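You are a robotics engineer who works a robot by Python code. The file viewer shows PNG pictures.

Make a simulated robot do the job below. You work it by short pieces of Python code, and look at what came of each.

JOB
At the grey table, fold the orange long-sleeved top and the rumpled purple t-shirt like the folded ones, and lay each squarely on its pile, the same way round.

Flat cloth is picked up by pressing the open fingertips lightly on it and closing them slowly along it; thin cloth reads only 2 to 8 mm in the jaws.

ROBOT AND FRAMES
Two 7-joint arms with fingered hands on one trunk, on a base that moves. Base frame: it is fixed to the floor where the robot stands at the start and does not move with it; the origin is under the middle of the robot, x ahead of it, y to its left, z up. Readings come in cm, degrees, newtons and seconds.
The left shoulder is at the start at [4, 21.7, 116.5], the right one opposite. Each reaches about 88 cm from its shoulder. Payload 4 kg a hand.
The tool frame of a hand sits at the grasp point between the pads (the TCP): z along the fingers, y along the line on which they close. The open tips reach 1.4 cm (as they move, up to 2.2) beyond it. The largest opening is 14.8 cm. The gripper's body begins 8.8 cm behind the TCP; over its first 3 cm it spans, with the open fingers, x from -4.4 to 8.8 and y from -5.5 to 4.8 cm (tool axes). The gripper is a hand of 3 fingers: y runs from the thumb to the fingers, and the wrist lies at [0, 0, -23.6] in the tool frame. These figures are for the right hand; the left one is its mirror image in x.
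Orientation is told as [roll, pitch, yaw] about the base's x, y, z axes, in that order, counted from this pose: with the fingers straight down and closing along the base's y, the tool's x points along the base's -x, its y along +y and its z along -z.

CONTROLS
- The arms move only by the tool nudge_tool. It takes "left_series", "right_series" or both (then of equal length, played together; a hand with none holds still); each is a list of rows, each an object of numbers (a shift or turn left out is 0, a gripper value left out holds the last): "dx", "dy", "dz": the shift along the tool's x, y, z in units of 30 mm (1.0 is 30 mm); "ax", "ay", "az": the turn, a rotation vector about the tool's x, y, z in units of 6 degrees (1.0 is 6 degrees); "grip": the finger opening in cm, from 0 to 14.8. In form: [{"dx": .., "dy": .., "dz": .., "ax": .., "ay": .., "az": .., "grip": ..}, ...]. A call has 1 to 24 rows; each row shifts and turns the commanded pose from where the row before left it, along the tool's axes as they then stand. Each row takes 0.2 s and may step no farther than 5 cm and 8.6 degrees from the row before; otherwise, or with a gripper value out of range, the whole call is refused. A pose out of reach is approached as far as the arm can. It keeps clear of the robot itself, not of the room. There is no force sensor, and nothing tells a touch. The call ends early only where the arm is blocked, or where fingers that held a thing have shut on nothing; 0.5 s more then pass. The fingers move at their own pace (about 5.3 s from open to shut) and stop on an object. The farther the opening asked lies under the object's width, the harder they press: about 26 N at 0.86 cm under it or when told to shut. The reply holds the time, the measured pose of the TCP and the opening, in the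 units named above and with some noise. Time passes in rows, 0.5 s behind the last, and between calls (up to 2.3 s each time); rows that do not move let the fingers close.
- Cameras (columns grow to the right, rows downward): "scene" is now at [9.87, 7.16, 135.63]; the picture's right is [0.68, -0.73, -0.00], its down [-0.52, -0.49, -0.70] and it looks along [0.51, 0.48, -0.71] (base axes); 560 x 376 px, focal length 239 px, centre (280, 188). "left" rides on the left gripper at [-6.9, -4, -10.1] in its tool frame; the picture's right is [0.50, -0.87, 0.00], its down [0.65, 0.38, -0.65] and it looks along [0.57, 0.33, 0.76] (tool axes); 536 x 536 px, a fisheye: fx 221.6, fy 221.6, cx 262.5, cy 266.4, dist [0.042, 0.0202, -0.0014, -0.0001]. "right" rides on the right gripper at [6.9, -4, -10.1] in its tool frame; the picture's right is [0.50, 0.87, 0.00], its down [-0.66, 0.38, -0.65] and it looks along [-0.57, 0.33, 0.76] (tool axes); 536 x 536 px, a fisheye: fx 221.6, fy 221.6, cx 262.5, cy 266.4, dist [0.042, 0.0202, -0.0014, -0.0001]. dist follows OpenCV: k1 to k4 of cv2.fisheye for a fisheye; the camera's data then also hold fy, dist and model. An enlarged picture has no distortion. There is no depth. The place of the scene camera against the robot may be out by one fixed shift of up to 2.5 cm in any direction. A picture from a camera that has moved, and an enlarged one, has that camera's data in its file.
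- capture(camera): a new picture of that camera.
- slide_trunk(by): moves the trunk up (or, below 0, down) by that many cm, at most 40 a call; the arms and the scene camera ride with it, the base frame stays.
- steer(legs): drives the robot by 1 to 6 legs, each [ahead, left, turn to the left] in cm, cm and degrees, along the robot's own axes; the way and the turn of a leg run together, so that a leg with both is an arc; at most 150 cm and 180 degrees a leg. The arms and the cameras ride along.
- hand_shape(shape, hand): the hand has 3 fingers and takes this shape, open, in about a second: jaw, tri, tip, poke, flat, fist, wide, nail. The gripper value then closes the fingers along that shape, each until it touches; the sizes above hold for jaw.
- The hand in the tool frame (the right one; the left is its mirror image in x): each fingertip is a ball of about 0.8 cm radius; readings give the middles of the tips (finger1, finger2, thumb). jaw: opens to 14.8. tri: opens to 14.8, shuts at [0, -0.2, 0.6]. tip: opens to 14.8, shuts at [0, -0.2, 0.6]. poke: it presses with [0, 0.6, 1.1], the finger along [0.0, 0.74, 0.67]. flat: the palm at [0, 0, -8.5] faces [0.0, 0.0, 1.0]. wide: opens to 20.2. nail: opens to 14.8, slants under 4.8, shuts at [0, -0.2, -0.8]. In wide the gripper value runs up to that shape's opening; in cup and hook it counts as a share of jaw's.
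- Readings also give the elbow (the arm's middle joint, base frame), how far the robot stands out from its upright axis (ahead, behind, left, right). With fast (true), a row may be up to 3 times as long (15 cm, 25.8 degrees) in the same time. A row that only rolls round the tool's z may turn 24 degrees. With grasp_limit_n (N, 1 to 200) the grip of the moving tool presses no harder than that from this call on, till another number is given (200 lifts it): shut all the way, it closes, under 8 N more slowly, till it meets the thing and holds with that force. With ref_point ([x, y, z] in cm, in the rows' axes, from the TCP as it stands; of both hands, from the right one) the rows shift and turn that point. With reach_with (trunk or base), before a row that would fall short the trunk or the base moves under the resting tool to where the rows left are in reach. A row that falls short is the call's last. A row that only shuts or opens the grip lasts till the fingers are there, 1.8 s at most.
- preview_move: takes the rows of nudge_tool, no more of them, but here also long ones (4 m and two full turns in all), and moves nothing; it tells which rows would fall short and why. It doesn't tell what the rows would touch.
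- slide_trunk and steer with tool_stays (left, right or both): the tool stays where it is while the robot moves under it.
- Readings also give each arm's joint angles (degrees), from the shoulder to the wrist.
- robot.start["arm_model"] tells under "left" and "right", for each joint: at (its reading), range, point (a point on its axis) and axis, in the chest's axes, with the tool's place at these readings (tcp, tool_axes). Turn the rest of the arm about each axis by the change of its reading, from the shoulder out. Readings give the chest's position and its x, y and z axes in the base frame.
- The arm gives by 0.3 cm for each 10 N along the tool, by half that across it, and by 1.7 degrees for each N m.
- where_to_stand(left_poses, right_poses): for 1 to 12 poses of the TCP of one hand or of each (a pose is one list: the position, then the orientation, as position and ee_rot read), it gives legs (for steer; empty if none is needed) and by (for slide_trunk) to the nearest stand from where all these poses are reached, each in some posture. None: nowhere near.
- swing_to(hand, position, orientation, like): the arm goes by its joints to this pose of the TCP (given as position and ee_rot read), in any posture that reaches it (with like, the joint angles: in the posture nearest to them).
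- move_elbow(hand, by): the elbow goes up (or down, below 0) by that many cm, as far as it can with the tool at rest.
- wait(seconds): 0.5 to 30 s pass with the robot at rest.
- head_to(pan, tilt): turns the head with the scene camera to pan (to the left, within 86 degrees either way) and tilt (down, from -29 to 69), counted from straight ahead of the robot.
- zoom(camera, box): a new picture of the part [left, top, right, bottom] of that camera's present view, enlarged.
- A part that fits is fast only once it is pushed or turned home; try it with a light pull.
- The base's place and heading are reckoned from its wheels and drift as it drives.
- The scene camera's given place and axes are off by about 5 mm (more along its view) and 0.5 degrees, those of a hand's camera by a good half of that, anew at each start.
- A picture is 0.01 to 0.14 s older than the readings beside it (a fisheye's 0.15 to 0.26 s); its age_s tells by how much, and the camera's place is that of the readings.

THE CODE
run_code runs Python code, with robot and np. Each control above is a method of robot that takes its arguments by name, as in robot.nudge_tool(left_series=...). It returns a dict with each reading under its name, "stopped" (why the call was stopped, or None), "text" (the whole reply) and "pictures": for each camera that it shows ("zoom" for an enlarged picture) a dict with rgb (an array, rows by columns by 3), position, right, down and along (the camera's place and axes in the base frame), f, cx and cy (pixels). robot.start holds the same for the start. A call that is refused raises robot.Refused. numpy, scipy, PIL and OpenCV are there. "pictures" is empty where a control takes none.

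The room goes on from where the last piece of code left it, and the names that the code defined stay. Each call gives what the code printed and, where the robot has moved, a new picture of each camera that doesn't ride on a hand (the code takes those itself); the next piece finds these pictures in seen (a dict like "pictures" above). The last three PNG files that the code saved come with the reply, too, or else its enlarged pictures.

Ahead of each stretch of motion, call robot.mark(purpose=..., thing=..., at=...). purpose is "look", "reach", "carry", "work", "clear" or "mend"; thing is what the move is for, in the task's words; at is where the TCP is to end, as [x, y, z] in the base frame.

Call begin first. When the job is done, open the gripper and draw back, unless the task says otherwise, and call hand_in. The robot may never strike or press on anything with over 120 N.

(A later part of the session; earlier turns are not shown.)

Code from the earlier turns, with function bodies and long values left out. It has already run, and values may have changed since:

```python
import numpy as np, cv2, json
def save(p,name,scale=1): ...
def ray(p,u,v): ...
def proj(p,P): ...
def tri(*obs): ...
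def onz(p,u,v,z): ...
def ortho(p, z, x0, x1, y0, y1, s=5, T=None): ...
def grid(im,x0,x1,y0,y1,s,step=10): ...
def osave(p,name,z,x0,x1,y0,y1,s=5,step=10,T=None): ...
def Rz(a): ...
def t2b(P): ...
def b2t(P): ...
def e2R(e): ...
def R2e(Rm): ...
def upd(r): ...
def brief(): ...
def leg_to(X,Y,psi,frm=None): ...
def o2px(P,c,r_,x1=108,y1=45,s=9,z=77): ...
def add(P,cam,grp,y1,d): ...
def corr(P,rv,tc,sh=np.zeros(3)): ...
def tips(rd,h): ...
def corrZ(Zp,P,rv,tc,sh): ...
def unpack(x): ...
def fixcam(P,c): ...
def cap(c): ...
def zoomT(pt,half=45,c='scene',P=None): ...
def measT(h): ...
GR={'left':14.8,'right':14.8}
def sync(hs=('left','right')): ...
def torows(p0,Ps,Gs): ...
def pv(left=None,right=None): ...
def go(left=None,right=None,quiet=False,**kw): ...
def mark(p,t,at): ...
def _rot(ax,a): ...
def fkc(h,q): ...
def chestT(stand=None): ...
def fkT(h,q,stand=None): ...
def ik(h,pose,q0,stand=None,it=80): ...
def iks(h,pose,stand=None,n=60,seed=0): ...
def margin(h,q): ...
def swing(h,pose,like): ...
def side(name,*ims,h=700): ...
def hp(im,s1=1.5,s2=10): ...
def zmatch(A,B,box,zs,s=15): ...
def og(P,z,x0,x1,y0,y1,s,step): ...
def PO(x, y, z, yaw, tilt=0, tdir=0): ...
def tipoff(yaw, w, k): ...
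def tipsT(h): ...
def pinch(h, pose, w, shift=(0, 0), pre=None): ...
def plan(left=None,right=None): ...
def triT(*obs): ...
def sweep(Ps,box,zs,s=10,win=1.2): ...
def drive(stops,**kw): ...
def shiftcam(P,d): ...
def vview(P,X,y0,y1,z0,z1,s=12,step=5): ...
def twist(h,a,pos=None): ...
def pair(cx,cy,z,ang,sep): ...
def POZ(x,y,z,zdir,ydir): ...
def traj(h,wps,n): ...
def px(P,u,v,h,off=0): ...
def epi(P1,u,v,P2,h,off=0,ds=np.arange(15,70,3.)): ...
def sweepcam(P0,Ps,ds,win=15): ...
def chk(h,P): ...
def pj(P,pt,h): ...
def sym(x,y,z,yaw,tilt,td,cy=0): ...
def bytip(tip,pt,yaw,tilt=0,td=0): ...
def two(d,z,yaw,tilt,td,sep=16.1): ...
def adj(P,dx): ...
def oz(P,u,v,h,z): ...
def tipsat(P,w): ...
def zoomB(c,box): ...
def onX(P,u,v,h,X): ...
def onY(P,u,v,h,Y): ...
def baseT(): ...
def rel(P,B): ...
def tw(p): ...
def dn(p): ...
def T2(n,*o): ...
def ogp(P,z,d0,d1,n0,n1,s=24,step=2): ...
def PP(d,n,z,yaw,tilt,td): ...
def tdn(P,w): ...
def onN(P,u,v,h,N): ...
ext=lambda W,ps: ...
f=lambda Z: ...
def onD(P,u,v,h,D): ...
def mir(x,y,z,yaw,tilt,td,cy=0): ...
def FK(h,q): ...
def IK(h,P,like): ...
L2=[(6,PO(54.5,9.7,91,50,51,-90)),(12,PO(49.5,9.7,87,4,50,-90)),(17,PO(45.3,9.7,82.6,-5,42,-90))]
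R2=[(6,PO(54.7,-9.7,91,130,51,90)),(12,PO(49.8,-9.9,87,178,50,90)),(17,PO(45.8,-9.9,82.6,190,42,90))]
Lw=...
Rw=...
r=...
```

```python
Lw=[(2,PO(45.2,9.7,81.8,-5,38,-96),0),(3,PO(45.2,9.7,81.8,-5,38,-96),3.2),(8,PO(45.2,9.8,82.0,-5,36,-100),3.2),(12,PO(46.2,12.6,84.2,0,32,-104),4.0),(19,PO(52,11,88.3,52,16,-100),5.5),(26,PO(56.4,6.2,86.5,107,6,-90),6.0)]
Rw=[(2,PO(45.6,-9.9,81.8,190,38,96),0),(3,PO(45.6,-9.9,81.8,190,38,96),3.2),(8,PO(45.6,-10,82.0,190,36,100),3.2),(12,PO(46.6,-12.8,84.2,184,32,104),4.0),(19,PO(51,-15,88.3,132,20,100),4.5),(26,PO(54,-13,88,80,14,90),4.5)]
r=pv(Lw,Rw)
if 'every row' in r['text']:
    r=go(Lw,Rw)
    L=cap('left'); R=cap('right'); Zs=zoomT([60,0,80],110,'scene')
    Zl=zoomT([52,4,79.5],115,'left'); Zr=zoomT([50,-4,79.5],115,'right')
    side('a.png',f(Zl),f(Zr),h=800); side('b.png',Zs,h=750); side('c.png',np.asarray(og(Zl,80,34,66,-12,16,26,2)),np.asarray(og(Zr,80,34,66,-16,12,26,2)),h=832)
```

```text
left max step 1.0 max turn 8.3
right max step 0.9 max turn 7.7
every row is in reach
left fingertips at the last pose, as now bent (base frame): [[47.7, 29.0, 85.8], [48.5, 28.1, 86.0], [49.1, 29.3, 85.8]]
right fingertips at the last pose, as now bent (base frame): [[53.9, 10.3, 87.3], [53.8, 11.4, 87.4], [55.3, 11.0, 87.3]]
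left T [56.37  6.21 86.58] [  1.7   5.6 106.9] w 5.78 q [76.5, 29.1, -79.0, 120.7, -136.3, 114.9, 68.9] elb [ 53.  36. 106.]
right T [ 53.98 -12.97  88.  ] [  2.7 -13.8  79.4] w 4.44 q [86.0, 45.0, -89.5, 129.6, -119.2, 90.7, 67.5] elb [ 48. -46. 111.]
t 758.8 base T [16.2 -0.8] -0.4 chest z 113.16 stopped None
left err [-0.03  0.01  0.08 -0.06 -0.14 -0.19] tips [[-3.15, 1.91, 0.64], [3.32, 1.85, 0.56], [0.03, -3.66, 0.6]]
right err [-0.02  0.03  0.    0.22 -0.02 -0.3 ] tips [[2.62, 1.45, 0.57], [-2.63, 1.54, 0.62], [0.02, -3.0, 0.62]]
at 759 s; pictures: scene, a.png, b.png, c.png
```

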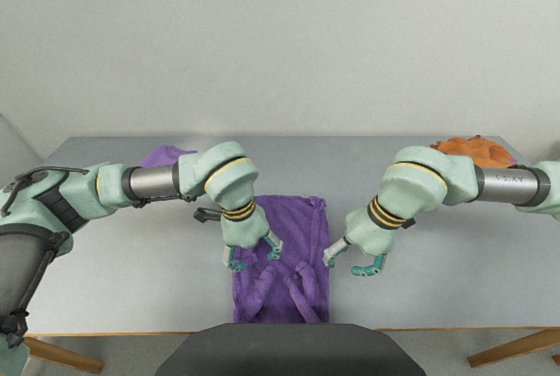

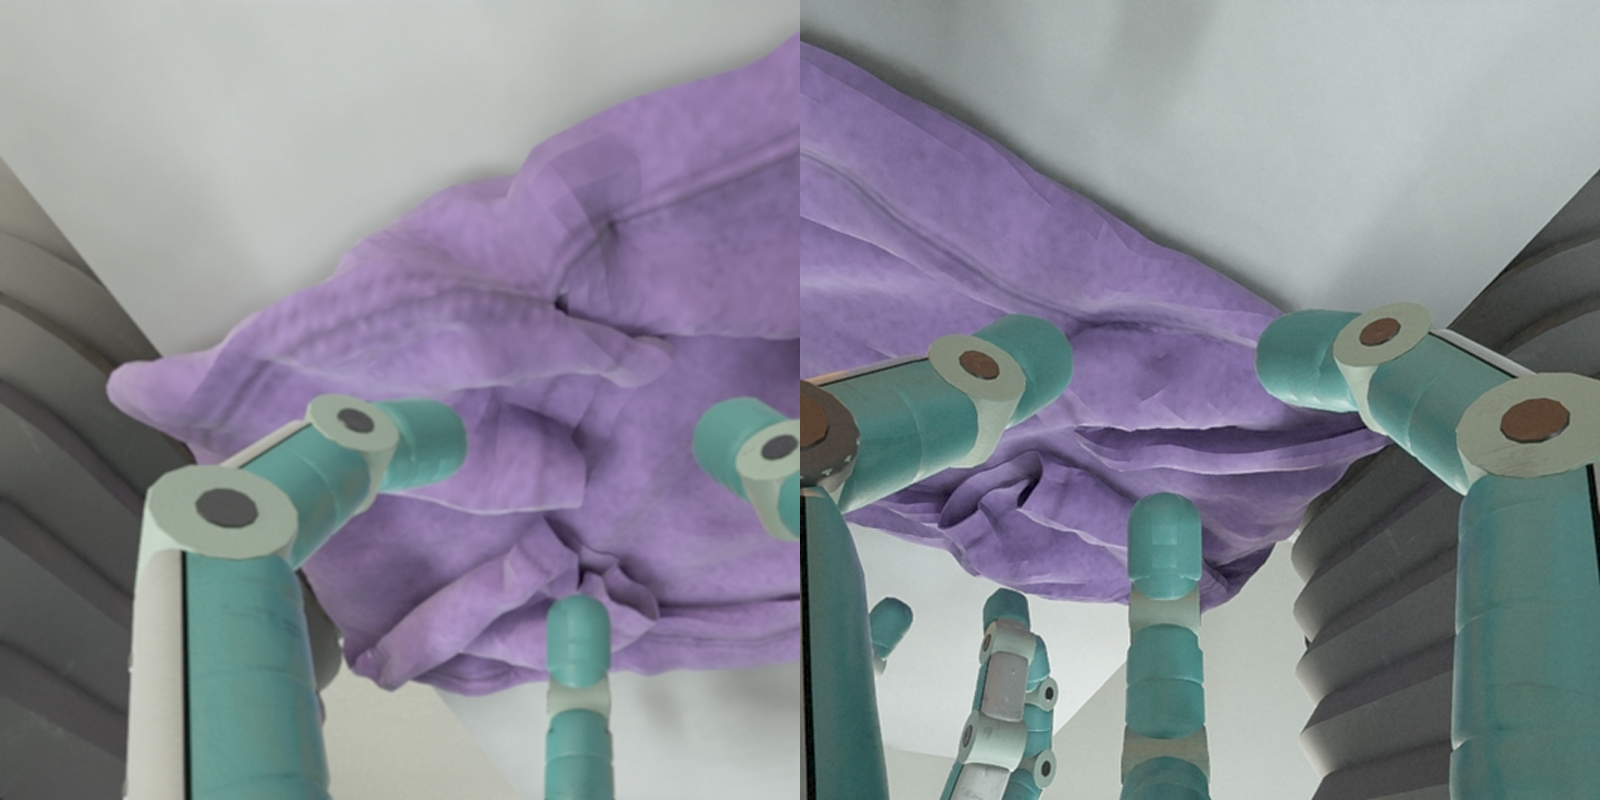

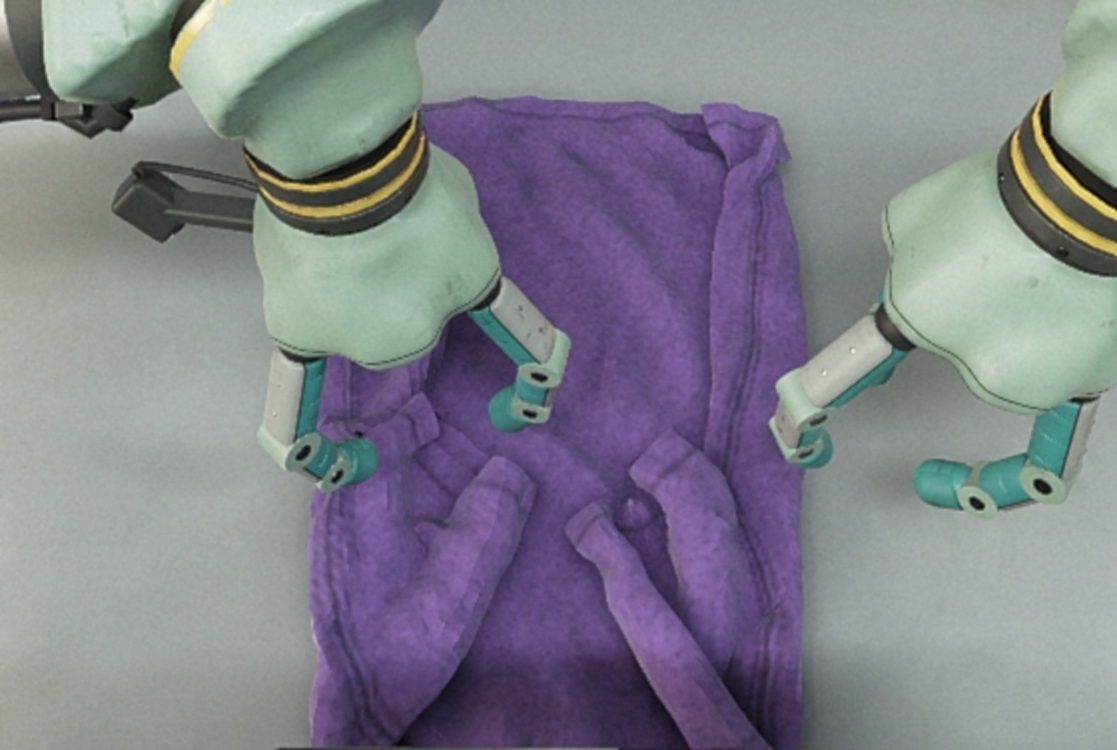

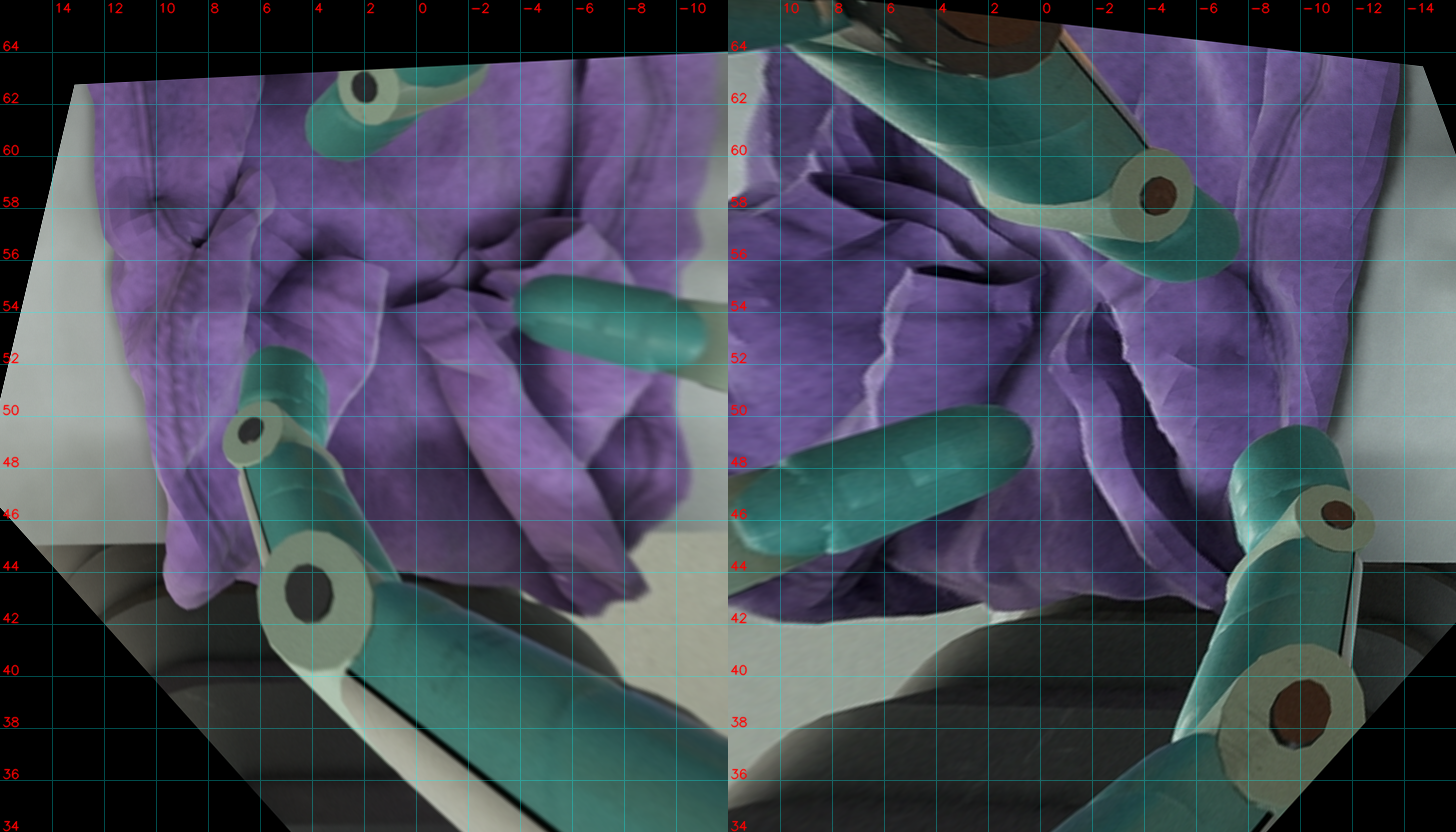

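```python
print('L top corner',triT(px(Zl,583,505,800),px(Zs,535,487,750)))
print('L top corner b',triT(px(Zl,575,435,800),px(Zs,497,457,750)))
print('L low corner',triT(px(Zl,668,345,800),px(Zs,420,393,750)))
print('L low corner b',triT(px(Zl,640,385,800),px(Zs,439,432,750)))
print('R top corner',triT(px(Zl,545,520,800),px(Zs,566,523,750)))
print('R top corner b',triT(px(Zl,578,555,800),px(Zs,597,503,750)))
print('R low corner',triT(px(Zl,658,612,800),px(Zs,670,431,750)))
print('R low corner b',triT(px(Zl,615,565,800),px(Zs,630,473,750)))
for z in (80,81): print(z,[oz(Zs,u,v,750,z).tolist() for u,v in ((535,487),(497,457),(420,393),(439,432),(566,523),(597,503),(670,431),(630,473))])
```

```text
L top corner (array([55.2,  0.9, 79.3]), [0.55, 0.55])
L top corner b (array([56.1,  3.2, 79. ]), [0.25, 0.25])
L low corner (array([59.2,  6.8, 80.3]), [0.19, 0.19])
L low corner b (array([58. ,  5.6, 79.5]), [0.61, 0.61])
R top corner (array([53.6, -0.4, 78.4]), [0.3, 0.3])
R top corner b (array([54.4, -1.9, 79.1]), [0.48, 0.48])
R low corner (array([57.4, -5.4, 80.2]), [0.31, 0.31])
R low corner b (array([55.9, -3.5, 78.8]), [0.3, 0.3])
80 [[54.4, 1.2, 80.0], [55.8, 3.0, 80.0], [59.2, 6.9, 80.0], [57.1, 5.8, 80.0], [52.6, -0.2, 80.0], [53.6, -1.6, 80.0], [57.2, -5.2, 80.0], [55.0, -3.2, 80.0]]
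81 [[53.9, 1.2, 81.0], [55.3, 3.0, 81.0], [58.6, 6.8, 81.0], [56.6, 5.8, 81.0], [52.2, -0.2, 81.0], [53.1, -1.6, 81.0], [56.6, -5.1, 81.0], [54.5, -3.1, 81.0]]
at 759 s; pictures: none, as the robot has not moved
```

```python
PL=PO(56.9,4.5,80.1,107,2,-90)
print(tipsat(PL,5.2).tolist())
Lw=[(4,PO(56.9,4.8,82.8,107,3,-90),5.2),(7,PL,5.2),(8,PL,0),(18,PO(56.9,4.3,80.1,107,2,-90),0),(20,PO(56.9,4.3,80.1,107,2,-90),0)]
r=pv(Lw,None)
if 'every row' in r['text']:
    mark('mend','purple t-shirt: fold the left side deeper',PL)
    r=go(Lw,None); GR['left']=0
    Zl=zoomT(PL[:3],80,'left'); Zr=zoomT(PL[:3],60,'right')
    side('a.png',f(Zl),f(Zr),h=750)
```

```text
[[56.1, 1.2, 79.6], [54.4, 6.8, 79.4], [60.2, 5.5, 79.5]]
left max step 1.3 max turn 1.0
every row is in reach
left fingertips at the last pose, as now bent (base frame): [[46.4, 28.7, 79.5], [50.7, 23.8, 79.7], [52.7, 30.0, 79.5]]
left T [56.87  4.34 80.16] [  0.5   1.7 106.7] w 0.0 q [72.4, 23.7, -86.0, 114.3, -142.8, 112.2, 70.0] elb [ 54.  33. 103.]
right T [ 53.94 -12.98  87.97] [  2.7 -13.8  79.4] w 4.44 q [86.0, 44.9, -89.6, 129.6, -119.2, 90.6, 67.5] elb [ 48. -46. 111.]
t 766.7 base T [16.2 -0.8] -0.4 chest z 113.16 stopped None
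left err [-0.03  0.04  0.06 -0.08 -0.21 -0.31] tips [[-0.43, 0.41, 0.79], [0.62, 0.35, 0.79], [0.09, -0.26, 0.66]]
at 767 s; pictures: scene, a.png
```

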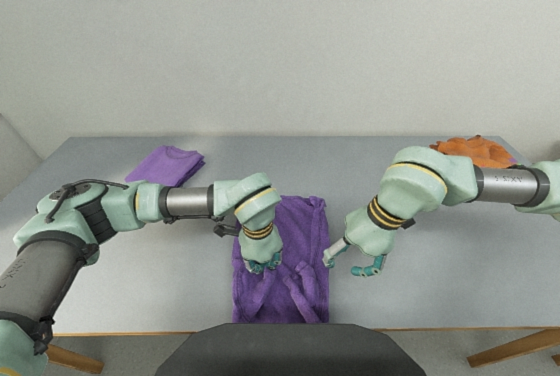

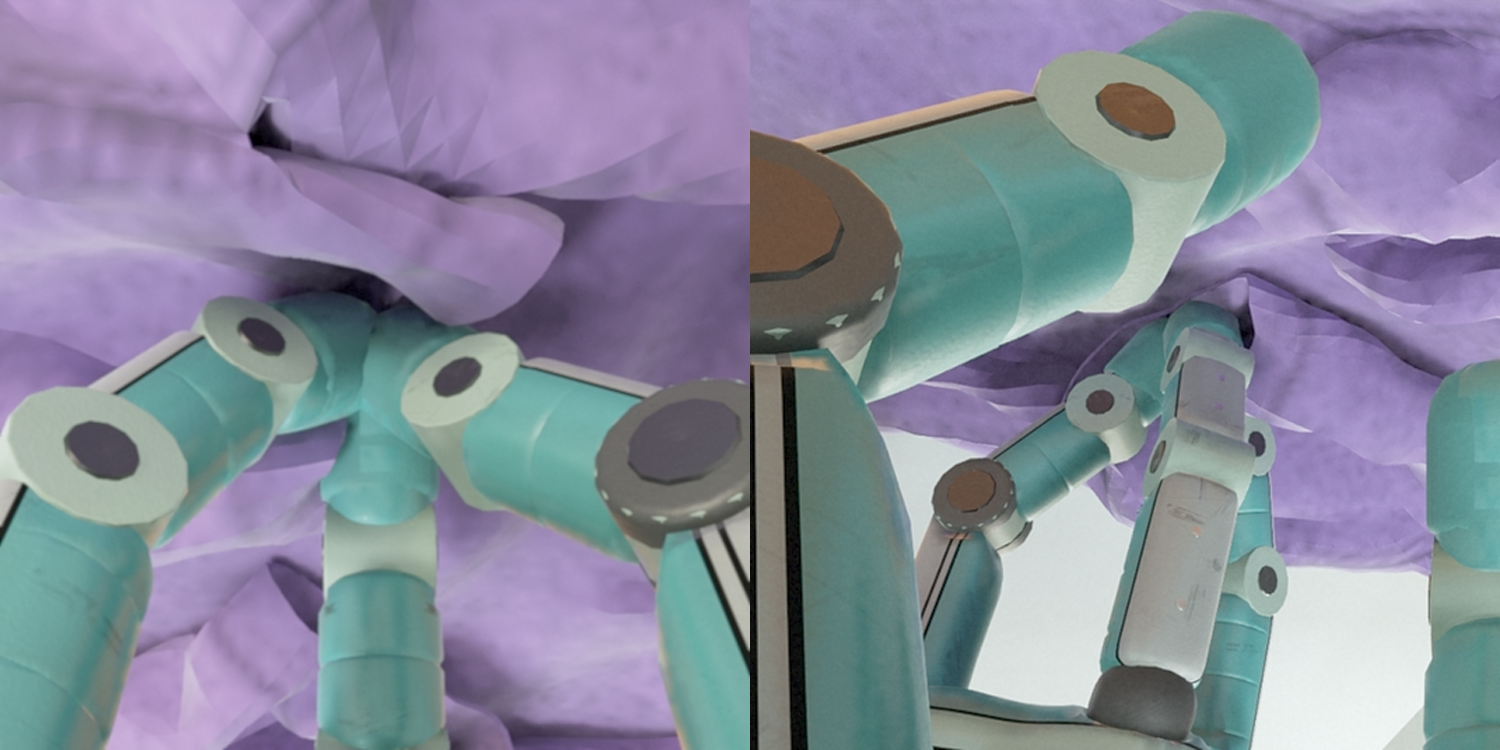

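```python
Lw=[(3,PO(56.6,4.3,82.5,104,2,-90),3.0),(9,PO(52.8,3.9,84,87,2,-90),4.4)]
r=pv(Lw,None)
if 'every row' in r['text']:
    r=go(Lw,None)
    Zl=zoomT([52.5,3.7,80],90,'left'); Zr=zoomT([52.5,1,80],75,'right'); Zs=zoomT([53,1,80],60,'scene')
    side('a.png',f(Zl),f(Zr),h=750); side('b.png',Zs,h=700)
    side('c.png',np.asarray(og(Zl,80,42,62,-6,14,36,2)),np.asarray(og(Zr,80,42,62,-10,10,36,2)),h=720)
```

```text
left max step 1.1 max turn 3.9
every row is in reach
left fingertips at the last pose, as now bent (base frame): [[45.8, 25.8, 83.2], [46.2, 24.7, 83.2], [46.7, 25.6, 83.4]]
left T [52.71  3.95 84.01] [-0.   1.6 87. ] w 4.56 q [78.2, 23.0, -87.4, 123.9, -137.9, 113.4, 60.4] elb [ 54.  33. 106.]
right T [ 53.95 -12.98  87.96] [  2.7 -13.8  79.4] w 4.44 q [86.0, 45.0, -89.6, 129.6, -119.2, 90.6, 67.5] elb [ 48. -46. 111.]
t 769.0 base T [16.2 -0.8] -0.4 chest z 113.15 stopped None
left err [-0.09  0.05  0.01  0.1  -0.4   0.  ] tips [[-2.61, 1.51, 0.48], [2.57, 1.48, 0.49], [-0.01, -3.03, 0.66]]
at 769 s; pictures: scene, a.png, b.png, c.png
```

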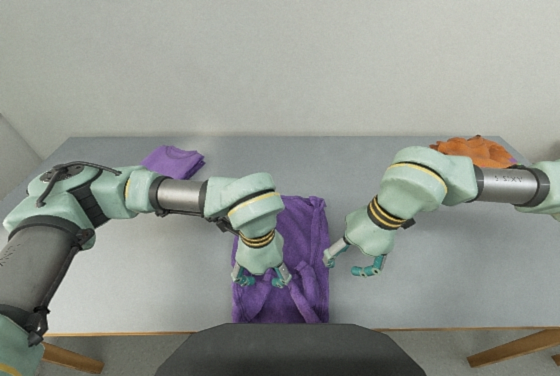

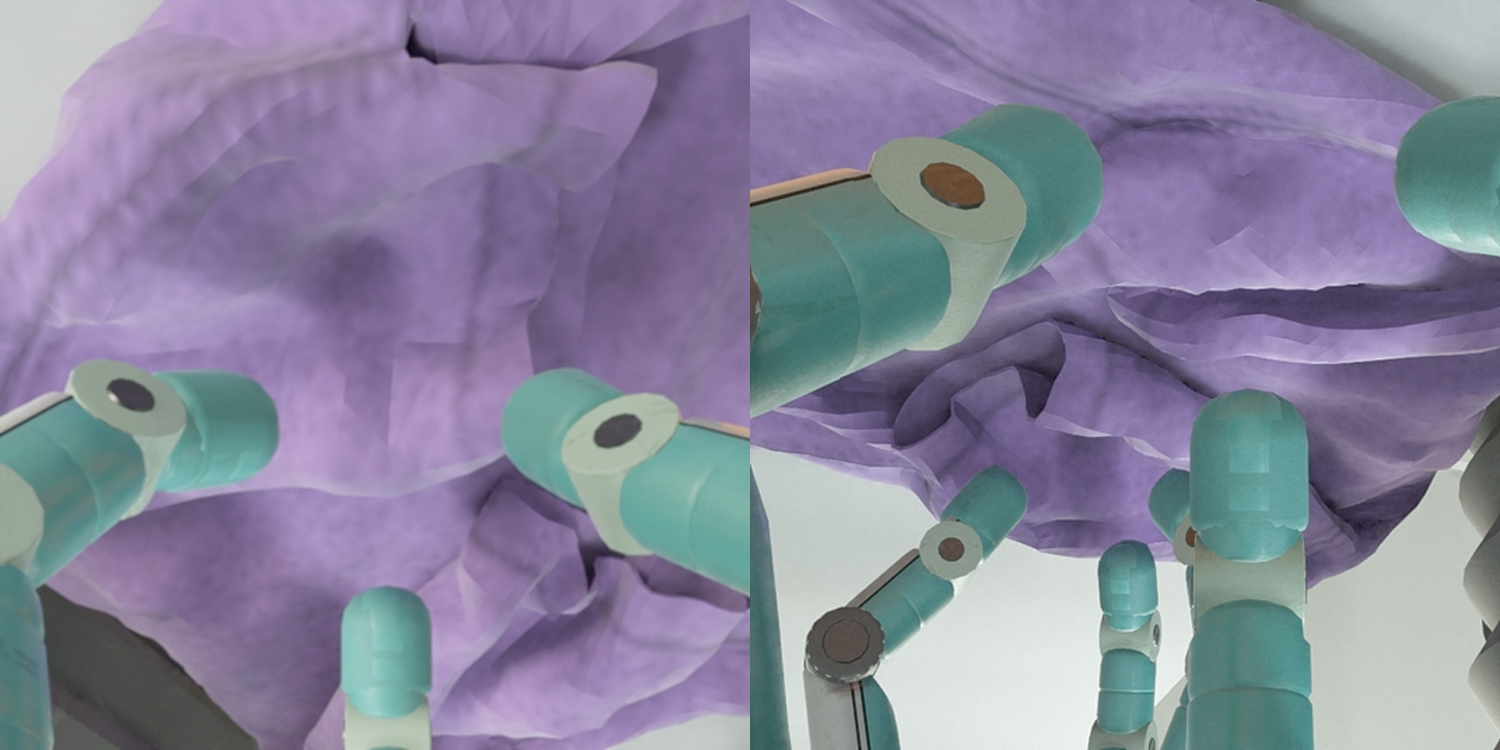

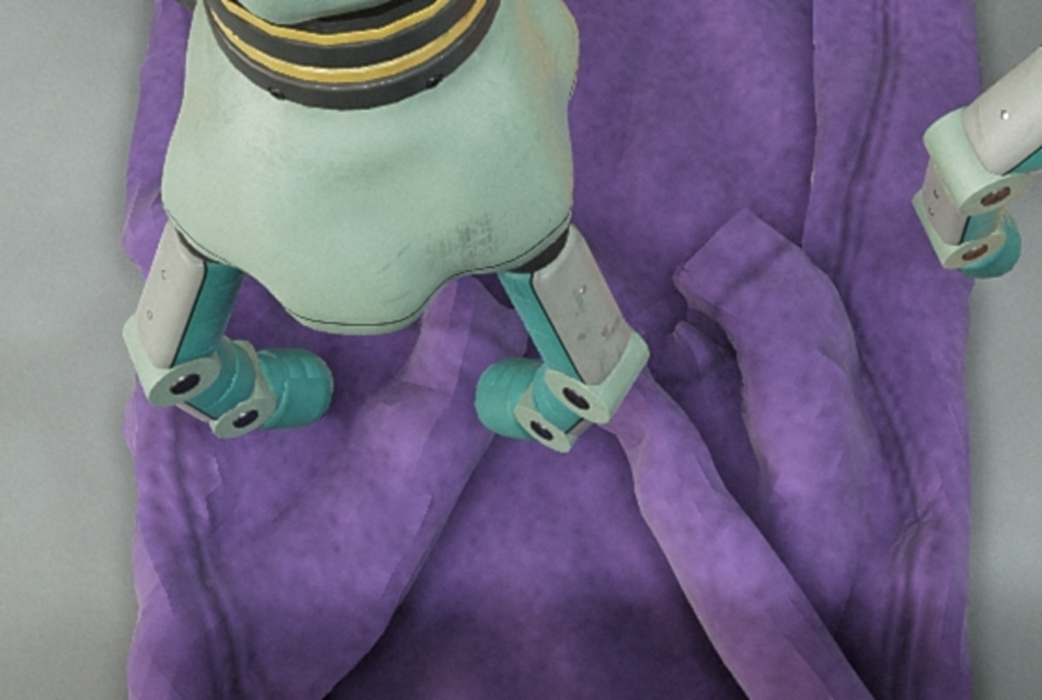

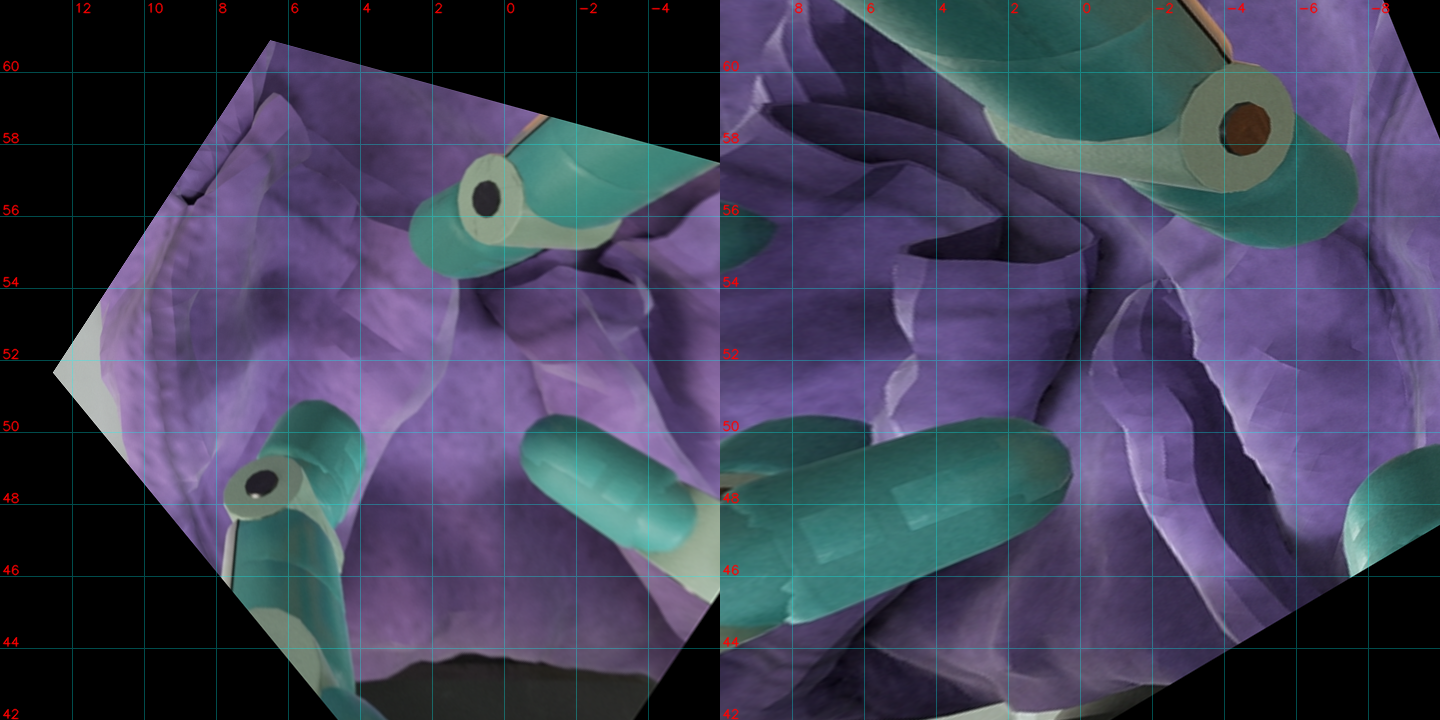

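```python
PL=PO(52.6,3.3,79.92,95,4,245)
print(tipsat(PL,4.3).tolist())
P2=PO(52.8,3.75,79.9,95,3,245)
Lw=[(3,PO(52.6,3.35,81.5,93,4,245),4.3),(5,PL,4.3),(6,PL,0),(14,P2,0),(16,P2,0)]
r=pv(Lw,None)
if 'every row' in r['text']:
    r=go(Lw,None); GR['left']=0
    Zl=zoomT(P2[:3],80,'left'); Zr=zoomT(P2[:3],60,'right')
    side('a.png',f(Zl),f(Zr),h=750)
```

```text
[[51.3, 0.6, 79.5], [50.9, 5.7, 79.2], [55.5, 3.5, 79.2]]
left max step 1.1 max turn 2.8
every row is in reach
left fingertips at the last pose, as now bent (base frame): [[43.8, 26.9, 79.3], [46.4, 22.3, 79.5], [49.0, 26.8, 79.2]]
left T [52.8   3.77 79.99] [ 1.3  2.4 95. ] w 0.1 q [72.4, 23.5, -88.3, 121.2, -142.1, 111.0, 66.2] elb [ 54.  33. 103.]
right T [ 53.94 -12.99  87.96] [  2.7 -13.8  79.4] w 4.44 q [86.0, 44.9, -89.6, 129.6, -119.2, 90.6, 67.5] elb [ 48. -46. 111.]
t 774.4 base T [16.2 -0.8] -0.4 chest z 113.16 stopped None
left err [-0.    0.02  0.09 -0.2  -0.2  -0.03] tips [[-1.05, 0.52, 0.66], [0.64, 0.51, 0.72], [-0.03, -0.93, 0.59]]
at 774 s; pictures: scene, a.png
```

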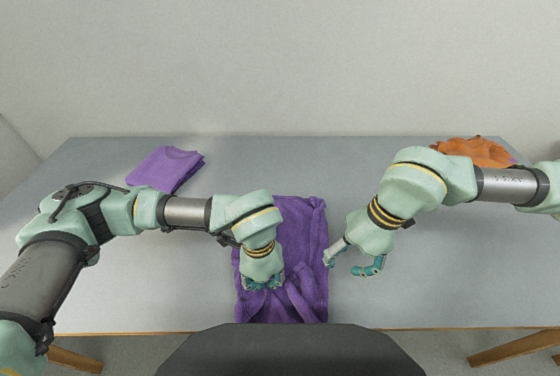

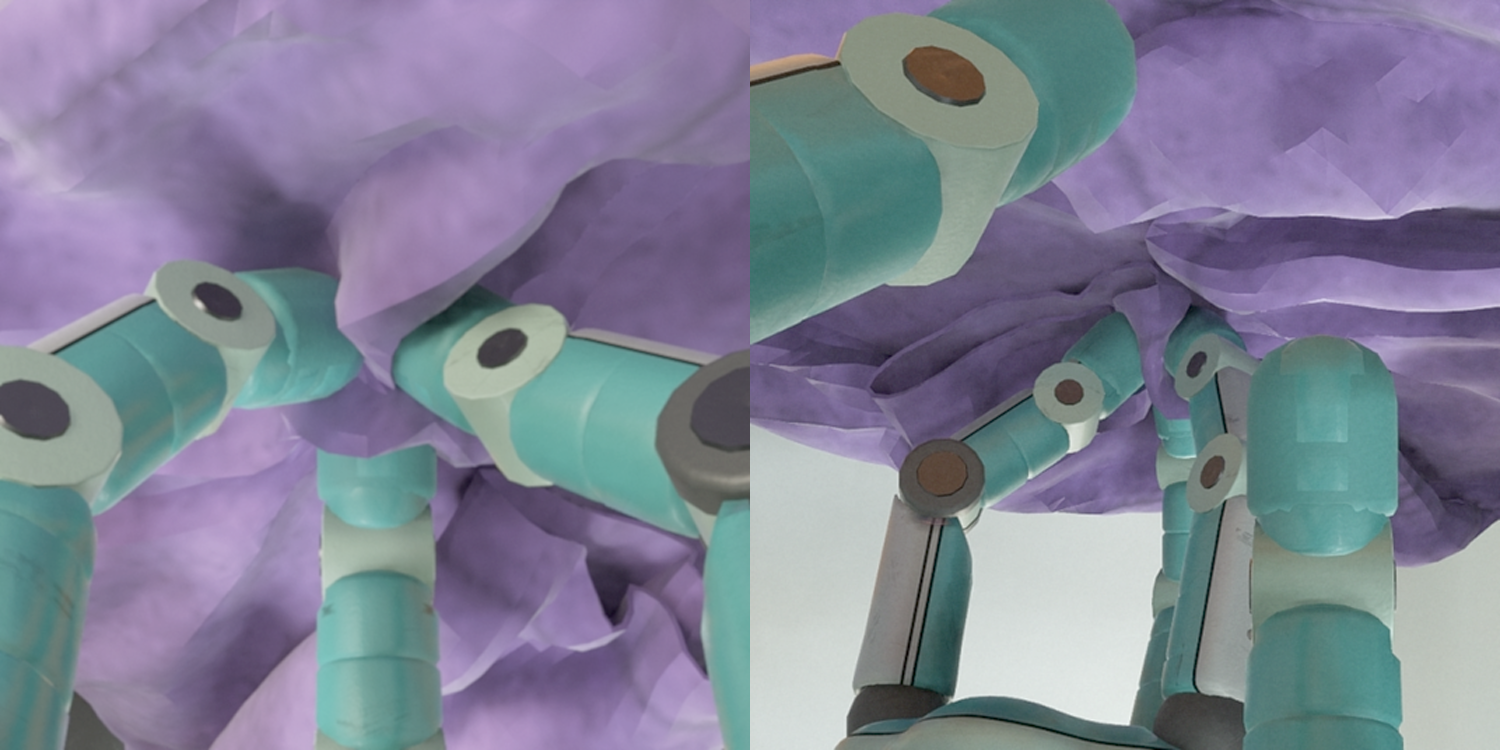

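```python
Lw=[(3,PO(52.7,4.2,82.5,95,5,-95)),(8,PO(52.4,6.5,87.5,100,18,-90))]
r=pv(Lw,None)
if 'every row' in r['text']:
    r=go(Lw,None)
    Zl=zoomT([52,7,82],120,'left'); Zr=zoomT([52,2,81],90,'right'); Zs=zoomT([58,0,80],105,'scene')
    side('a.png',f(Zl),f(Zr),h=750); side('b.png',Zs,h=750)
```

```text
left max step 1.4 max turn 3.9
every row is in reach
left fingertips at the last pose, as now bent (base frame): [[44.0, 28.0, 86.7], [44.9, 26.7, 87.1], [45.7, 28.0, 86.9]]
left T [52.32  6.56 87.51] [  3.6  17.5 100.6] w 0.1 q [69.9, 37.3, -71.8, 132.0, -131.8, 105.1, 68.3] elb [ 50.  41. 104.]
right T [ 53.95 -12.95  87.96] [  2.7 -13.8  79.4] w 4.44 q [85.9, 45.0, -89.6, 129.6, -119.2, 90.6, 67.5] elb [ 48. -46. 111.]
t 776.5 base T [16.2 -0.8] -0.4 chest z 113.15 stopped None
left err [-0.08  0.06  0.01  0.37 -0.22  0.1 ] tips [[-1.06, 0.5, 0.56], [0.64, 0.51, 0.72], [-0.03, -0.93, 0.59]]
at 777 s; pictures: scene, a.png, b.png
```

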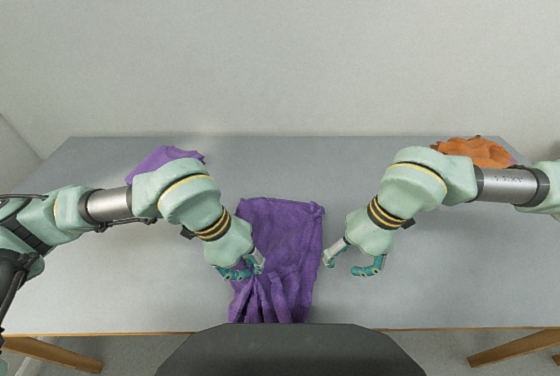

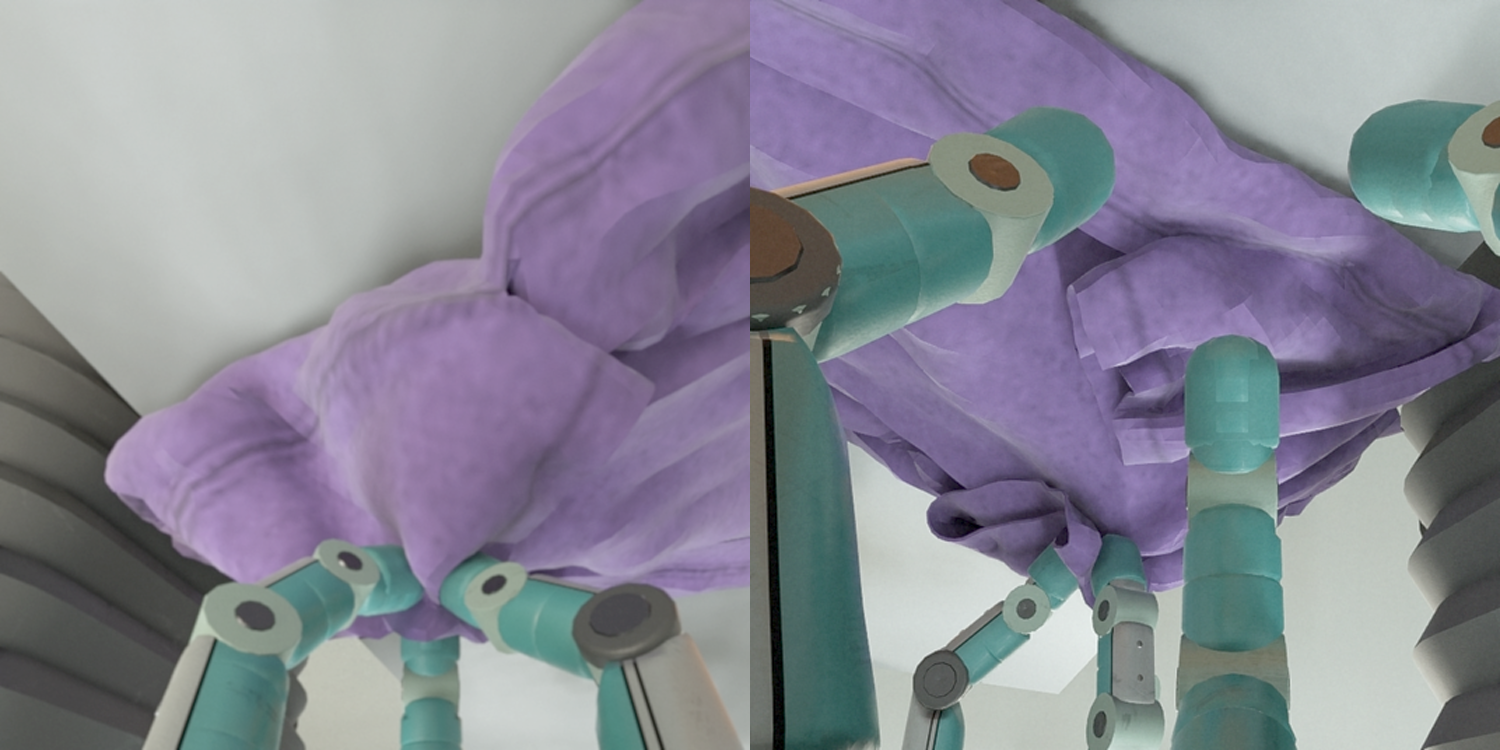

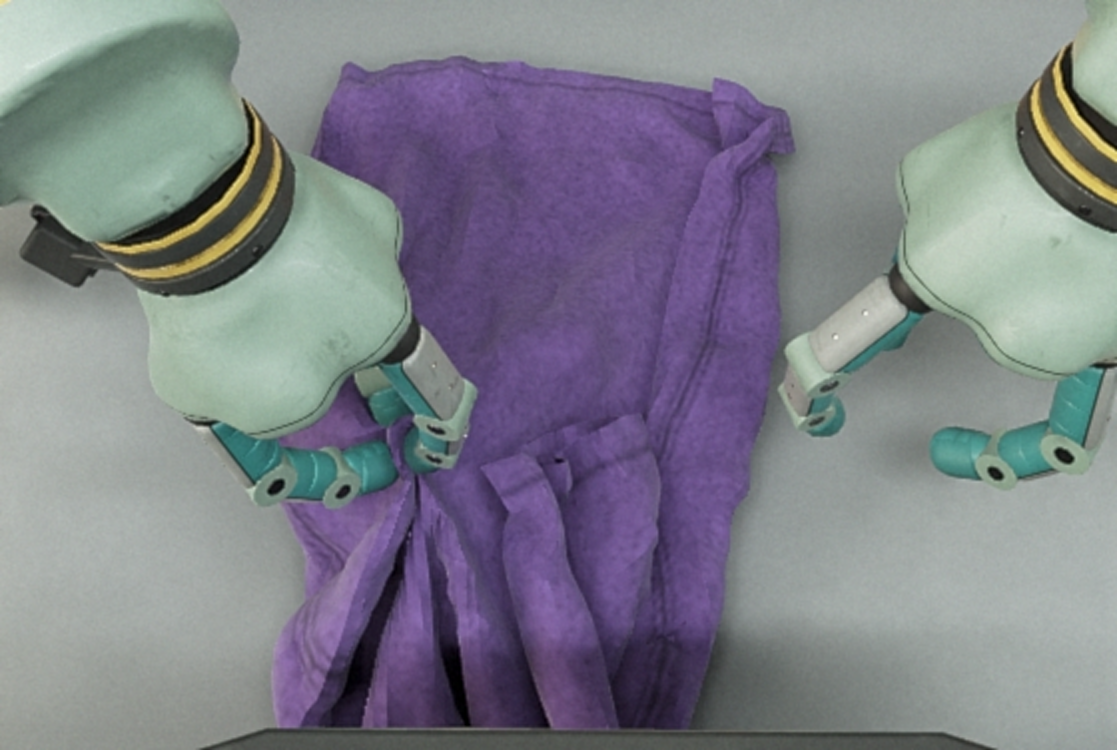

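```python
Zs=zoomT([52,0,81],55,'scene'); Zr=zoomT([52,-1,81],75,'right')
side('a.png',f(Zr),h=800); side('b.png',Zs,h=750)
H,Sc=sweep([Zr,Zs],(44,62,-10,6),np.arange(78.2,87.1,0.2),s=10,win=1.6)
print('X rows from 61 down by 2; Y cols from 5 down by 2'); print(H[10::20,10::20].round(1))
```

```text
X rows from 61 down by 2; Y cols from 5 down by 2
[[78.2 81.2 81.  81.  81.2 81.4 81.6 81.6]
 [78.2 80.  82.4 83.4 80.  79.8 80.  82.6]
 [82.4 85.4 82.8 85.2 85.  86.4 81.8 82. ]
 [86.8 86.6 85.2 81.  82.  80.  78.4 78.8]
 [78.2 80.8 84.  82.8 80.4 80.2 78.8 78.8]
 [78.2 84.4 84.4 84.4 81.8 80.  78.6 78.6]
 [84.6 79.  79.  81.6 83.8 79.8 78.8 82.4]
 [80.2 83.4 79.8 79.8 80.8 79.4 79.4 81.8]
 [82.  81.2 78.4 79.8 86.  85.6 84.6 82.4]]
at 777 s; pictures: a.png, b.png
```

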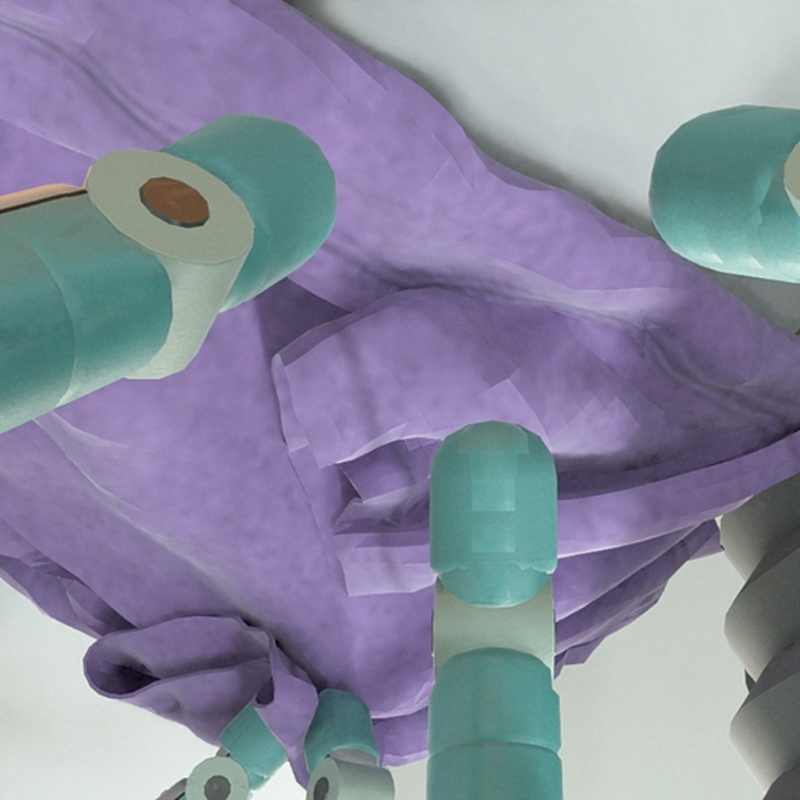

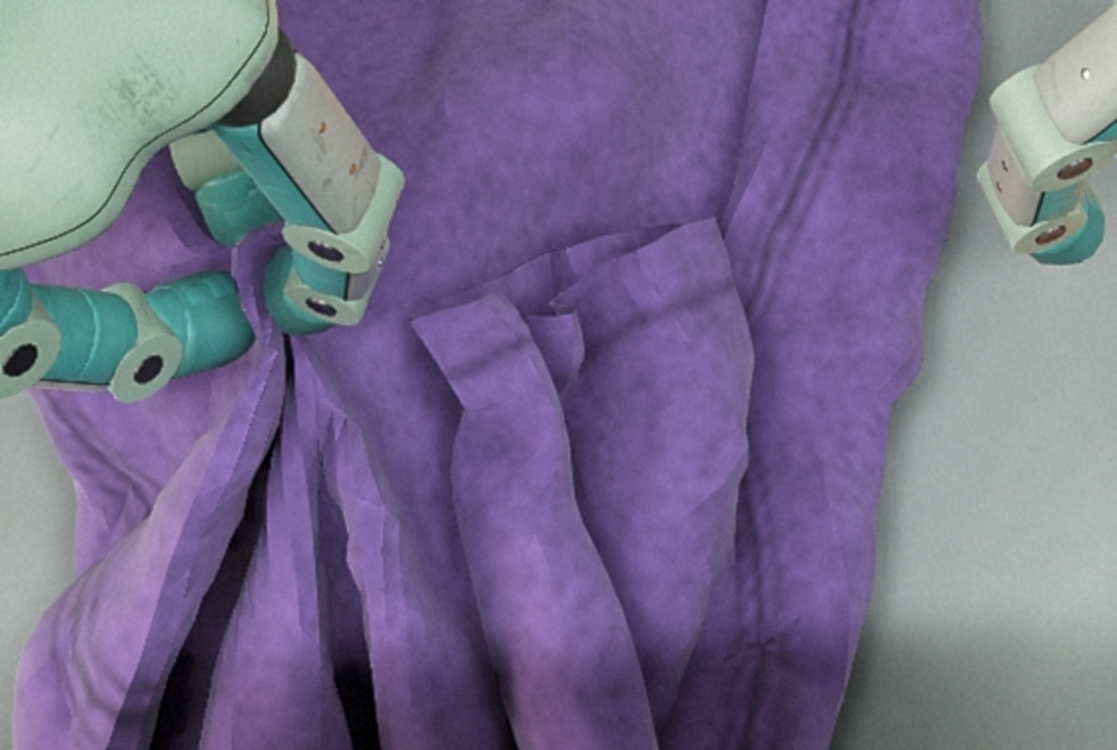

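```python
print('top corner',triT(px(Zr,347,595,800),px(Zs,412,320,750)))
print('top tube r',triT(px(Zr,335,535,800),px(Zs,497,292,750)))
print('low corner',triT(px(Zr,275,357,800),px(Zs,716,218,750)))
print('low tube l',triT(px(Zr,322,467,800),px(Zs,550,303,750)))
print('kink',triT(px(Zr,510,380,800),px(Zs,745,440,750)))
print('tube edge mid',triT(px(Zr,560,555,800),px(Zs,455,500,750)))
print('tube edge near',triT(px(Zr,700,510,800),px(Zs,490,665,750)))
print('armpit',triT(px(Zr,430,288,800),px(Zs,752,335,750)))
```

```text
top corner (array([52. ,  3.4, 84.4]), [0.13, 0.13])
top tube r (array([52.8,  1.6, 83.7]), [0.08, 0.08])
low corner (array([55.4, -3.4, 82.3]), [0.19, 0.19])
low tube l (array([53.4,  0.5, 82.4]), [0.29, 0.29])
kink (array([50.4, -3.8, 81.7]), [0.02, 0.02])
tube edge mid (array([47.7,  1.9, 83.2]), [0.9, 0.9])
tube edge near (array([44.6,  0.8, 81.8]), [1.38, 1.38])
armpit (array([52.9, -4.4, 80.5]), [0.34, 0.34])
at 777 s; pictures: none, as the robot has not moved
```

```python
mark('mend','purple t-shirt: shake the right sleeve out',[58,6,101])
Lw=[(5,PO(54.5,4.5,94,100,24,-90)),(10,PO(58,6,101,100,28,-90))]
Rw=[(10,PO(56,-17,89,60,14,90))]
r=pv(Lw,Rw)
if 'every row' in r['text']:
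    r=go(Lw,Rw)
    R=cap('right'); Zr=zoomT([55,2,84],120,'right'); Zs=zoomT([60,2,84],110,'scene')
    side('a.png',f(Zr),f(R),h=750); side('b.png',Zs,h=750)
```

```text
left max step 2.1 max turn 1.6
right max step 0.7 max turn 3.0
every row is in reach
left fingertips at the last pose, as now bent (base frame): [[49.4, 29.7, 100.1], [50.3, 28.5, 100.7], [51.1, 29.7, 100.4]]
right fingertips at the last pose, as now bent (base frame): [[56.1, 5.5, 88.0], [56.7, 10.6, 89.1], [60.8, 7.7, 88.0]]
left T [ 58.     5.99 101.05] [  5.4  27.1 101.3] w 0.1 q [80.7, 37.4, -58.9, 119.2, -114.2, 107.3, 58.2] elb [ 51.  41. 110.]
right T [ 55.95 -16.9   88.94] [  7.6 -12.3  59.1] w 4.44 q [85.4, 50.8, -86.5, 125.7, -116.2, 93.0, 76.2] elb [ 45. -49. 111.]
t 779.2 base T [16.2 -0.8] -0.4 chest z 113.15 stopped None
left err [-0.   -0.01  0.05  0.12 -0.44  0.01] tips [[-1.06, 0.5, 0.56], [0.64, 0.51, 0.72], [-0.03, -0.93, 0.59]]
right err [-0.05  0.1  -0.06  0.49 -0.21 -0.15] tips [[2.62, 1.45, 0.57], [-2.63, 1.54, 0.62], [0.02, -3.0, 0.62]]
at 780 s; pictures: scene, a.png, b.png
```

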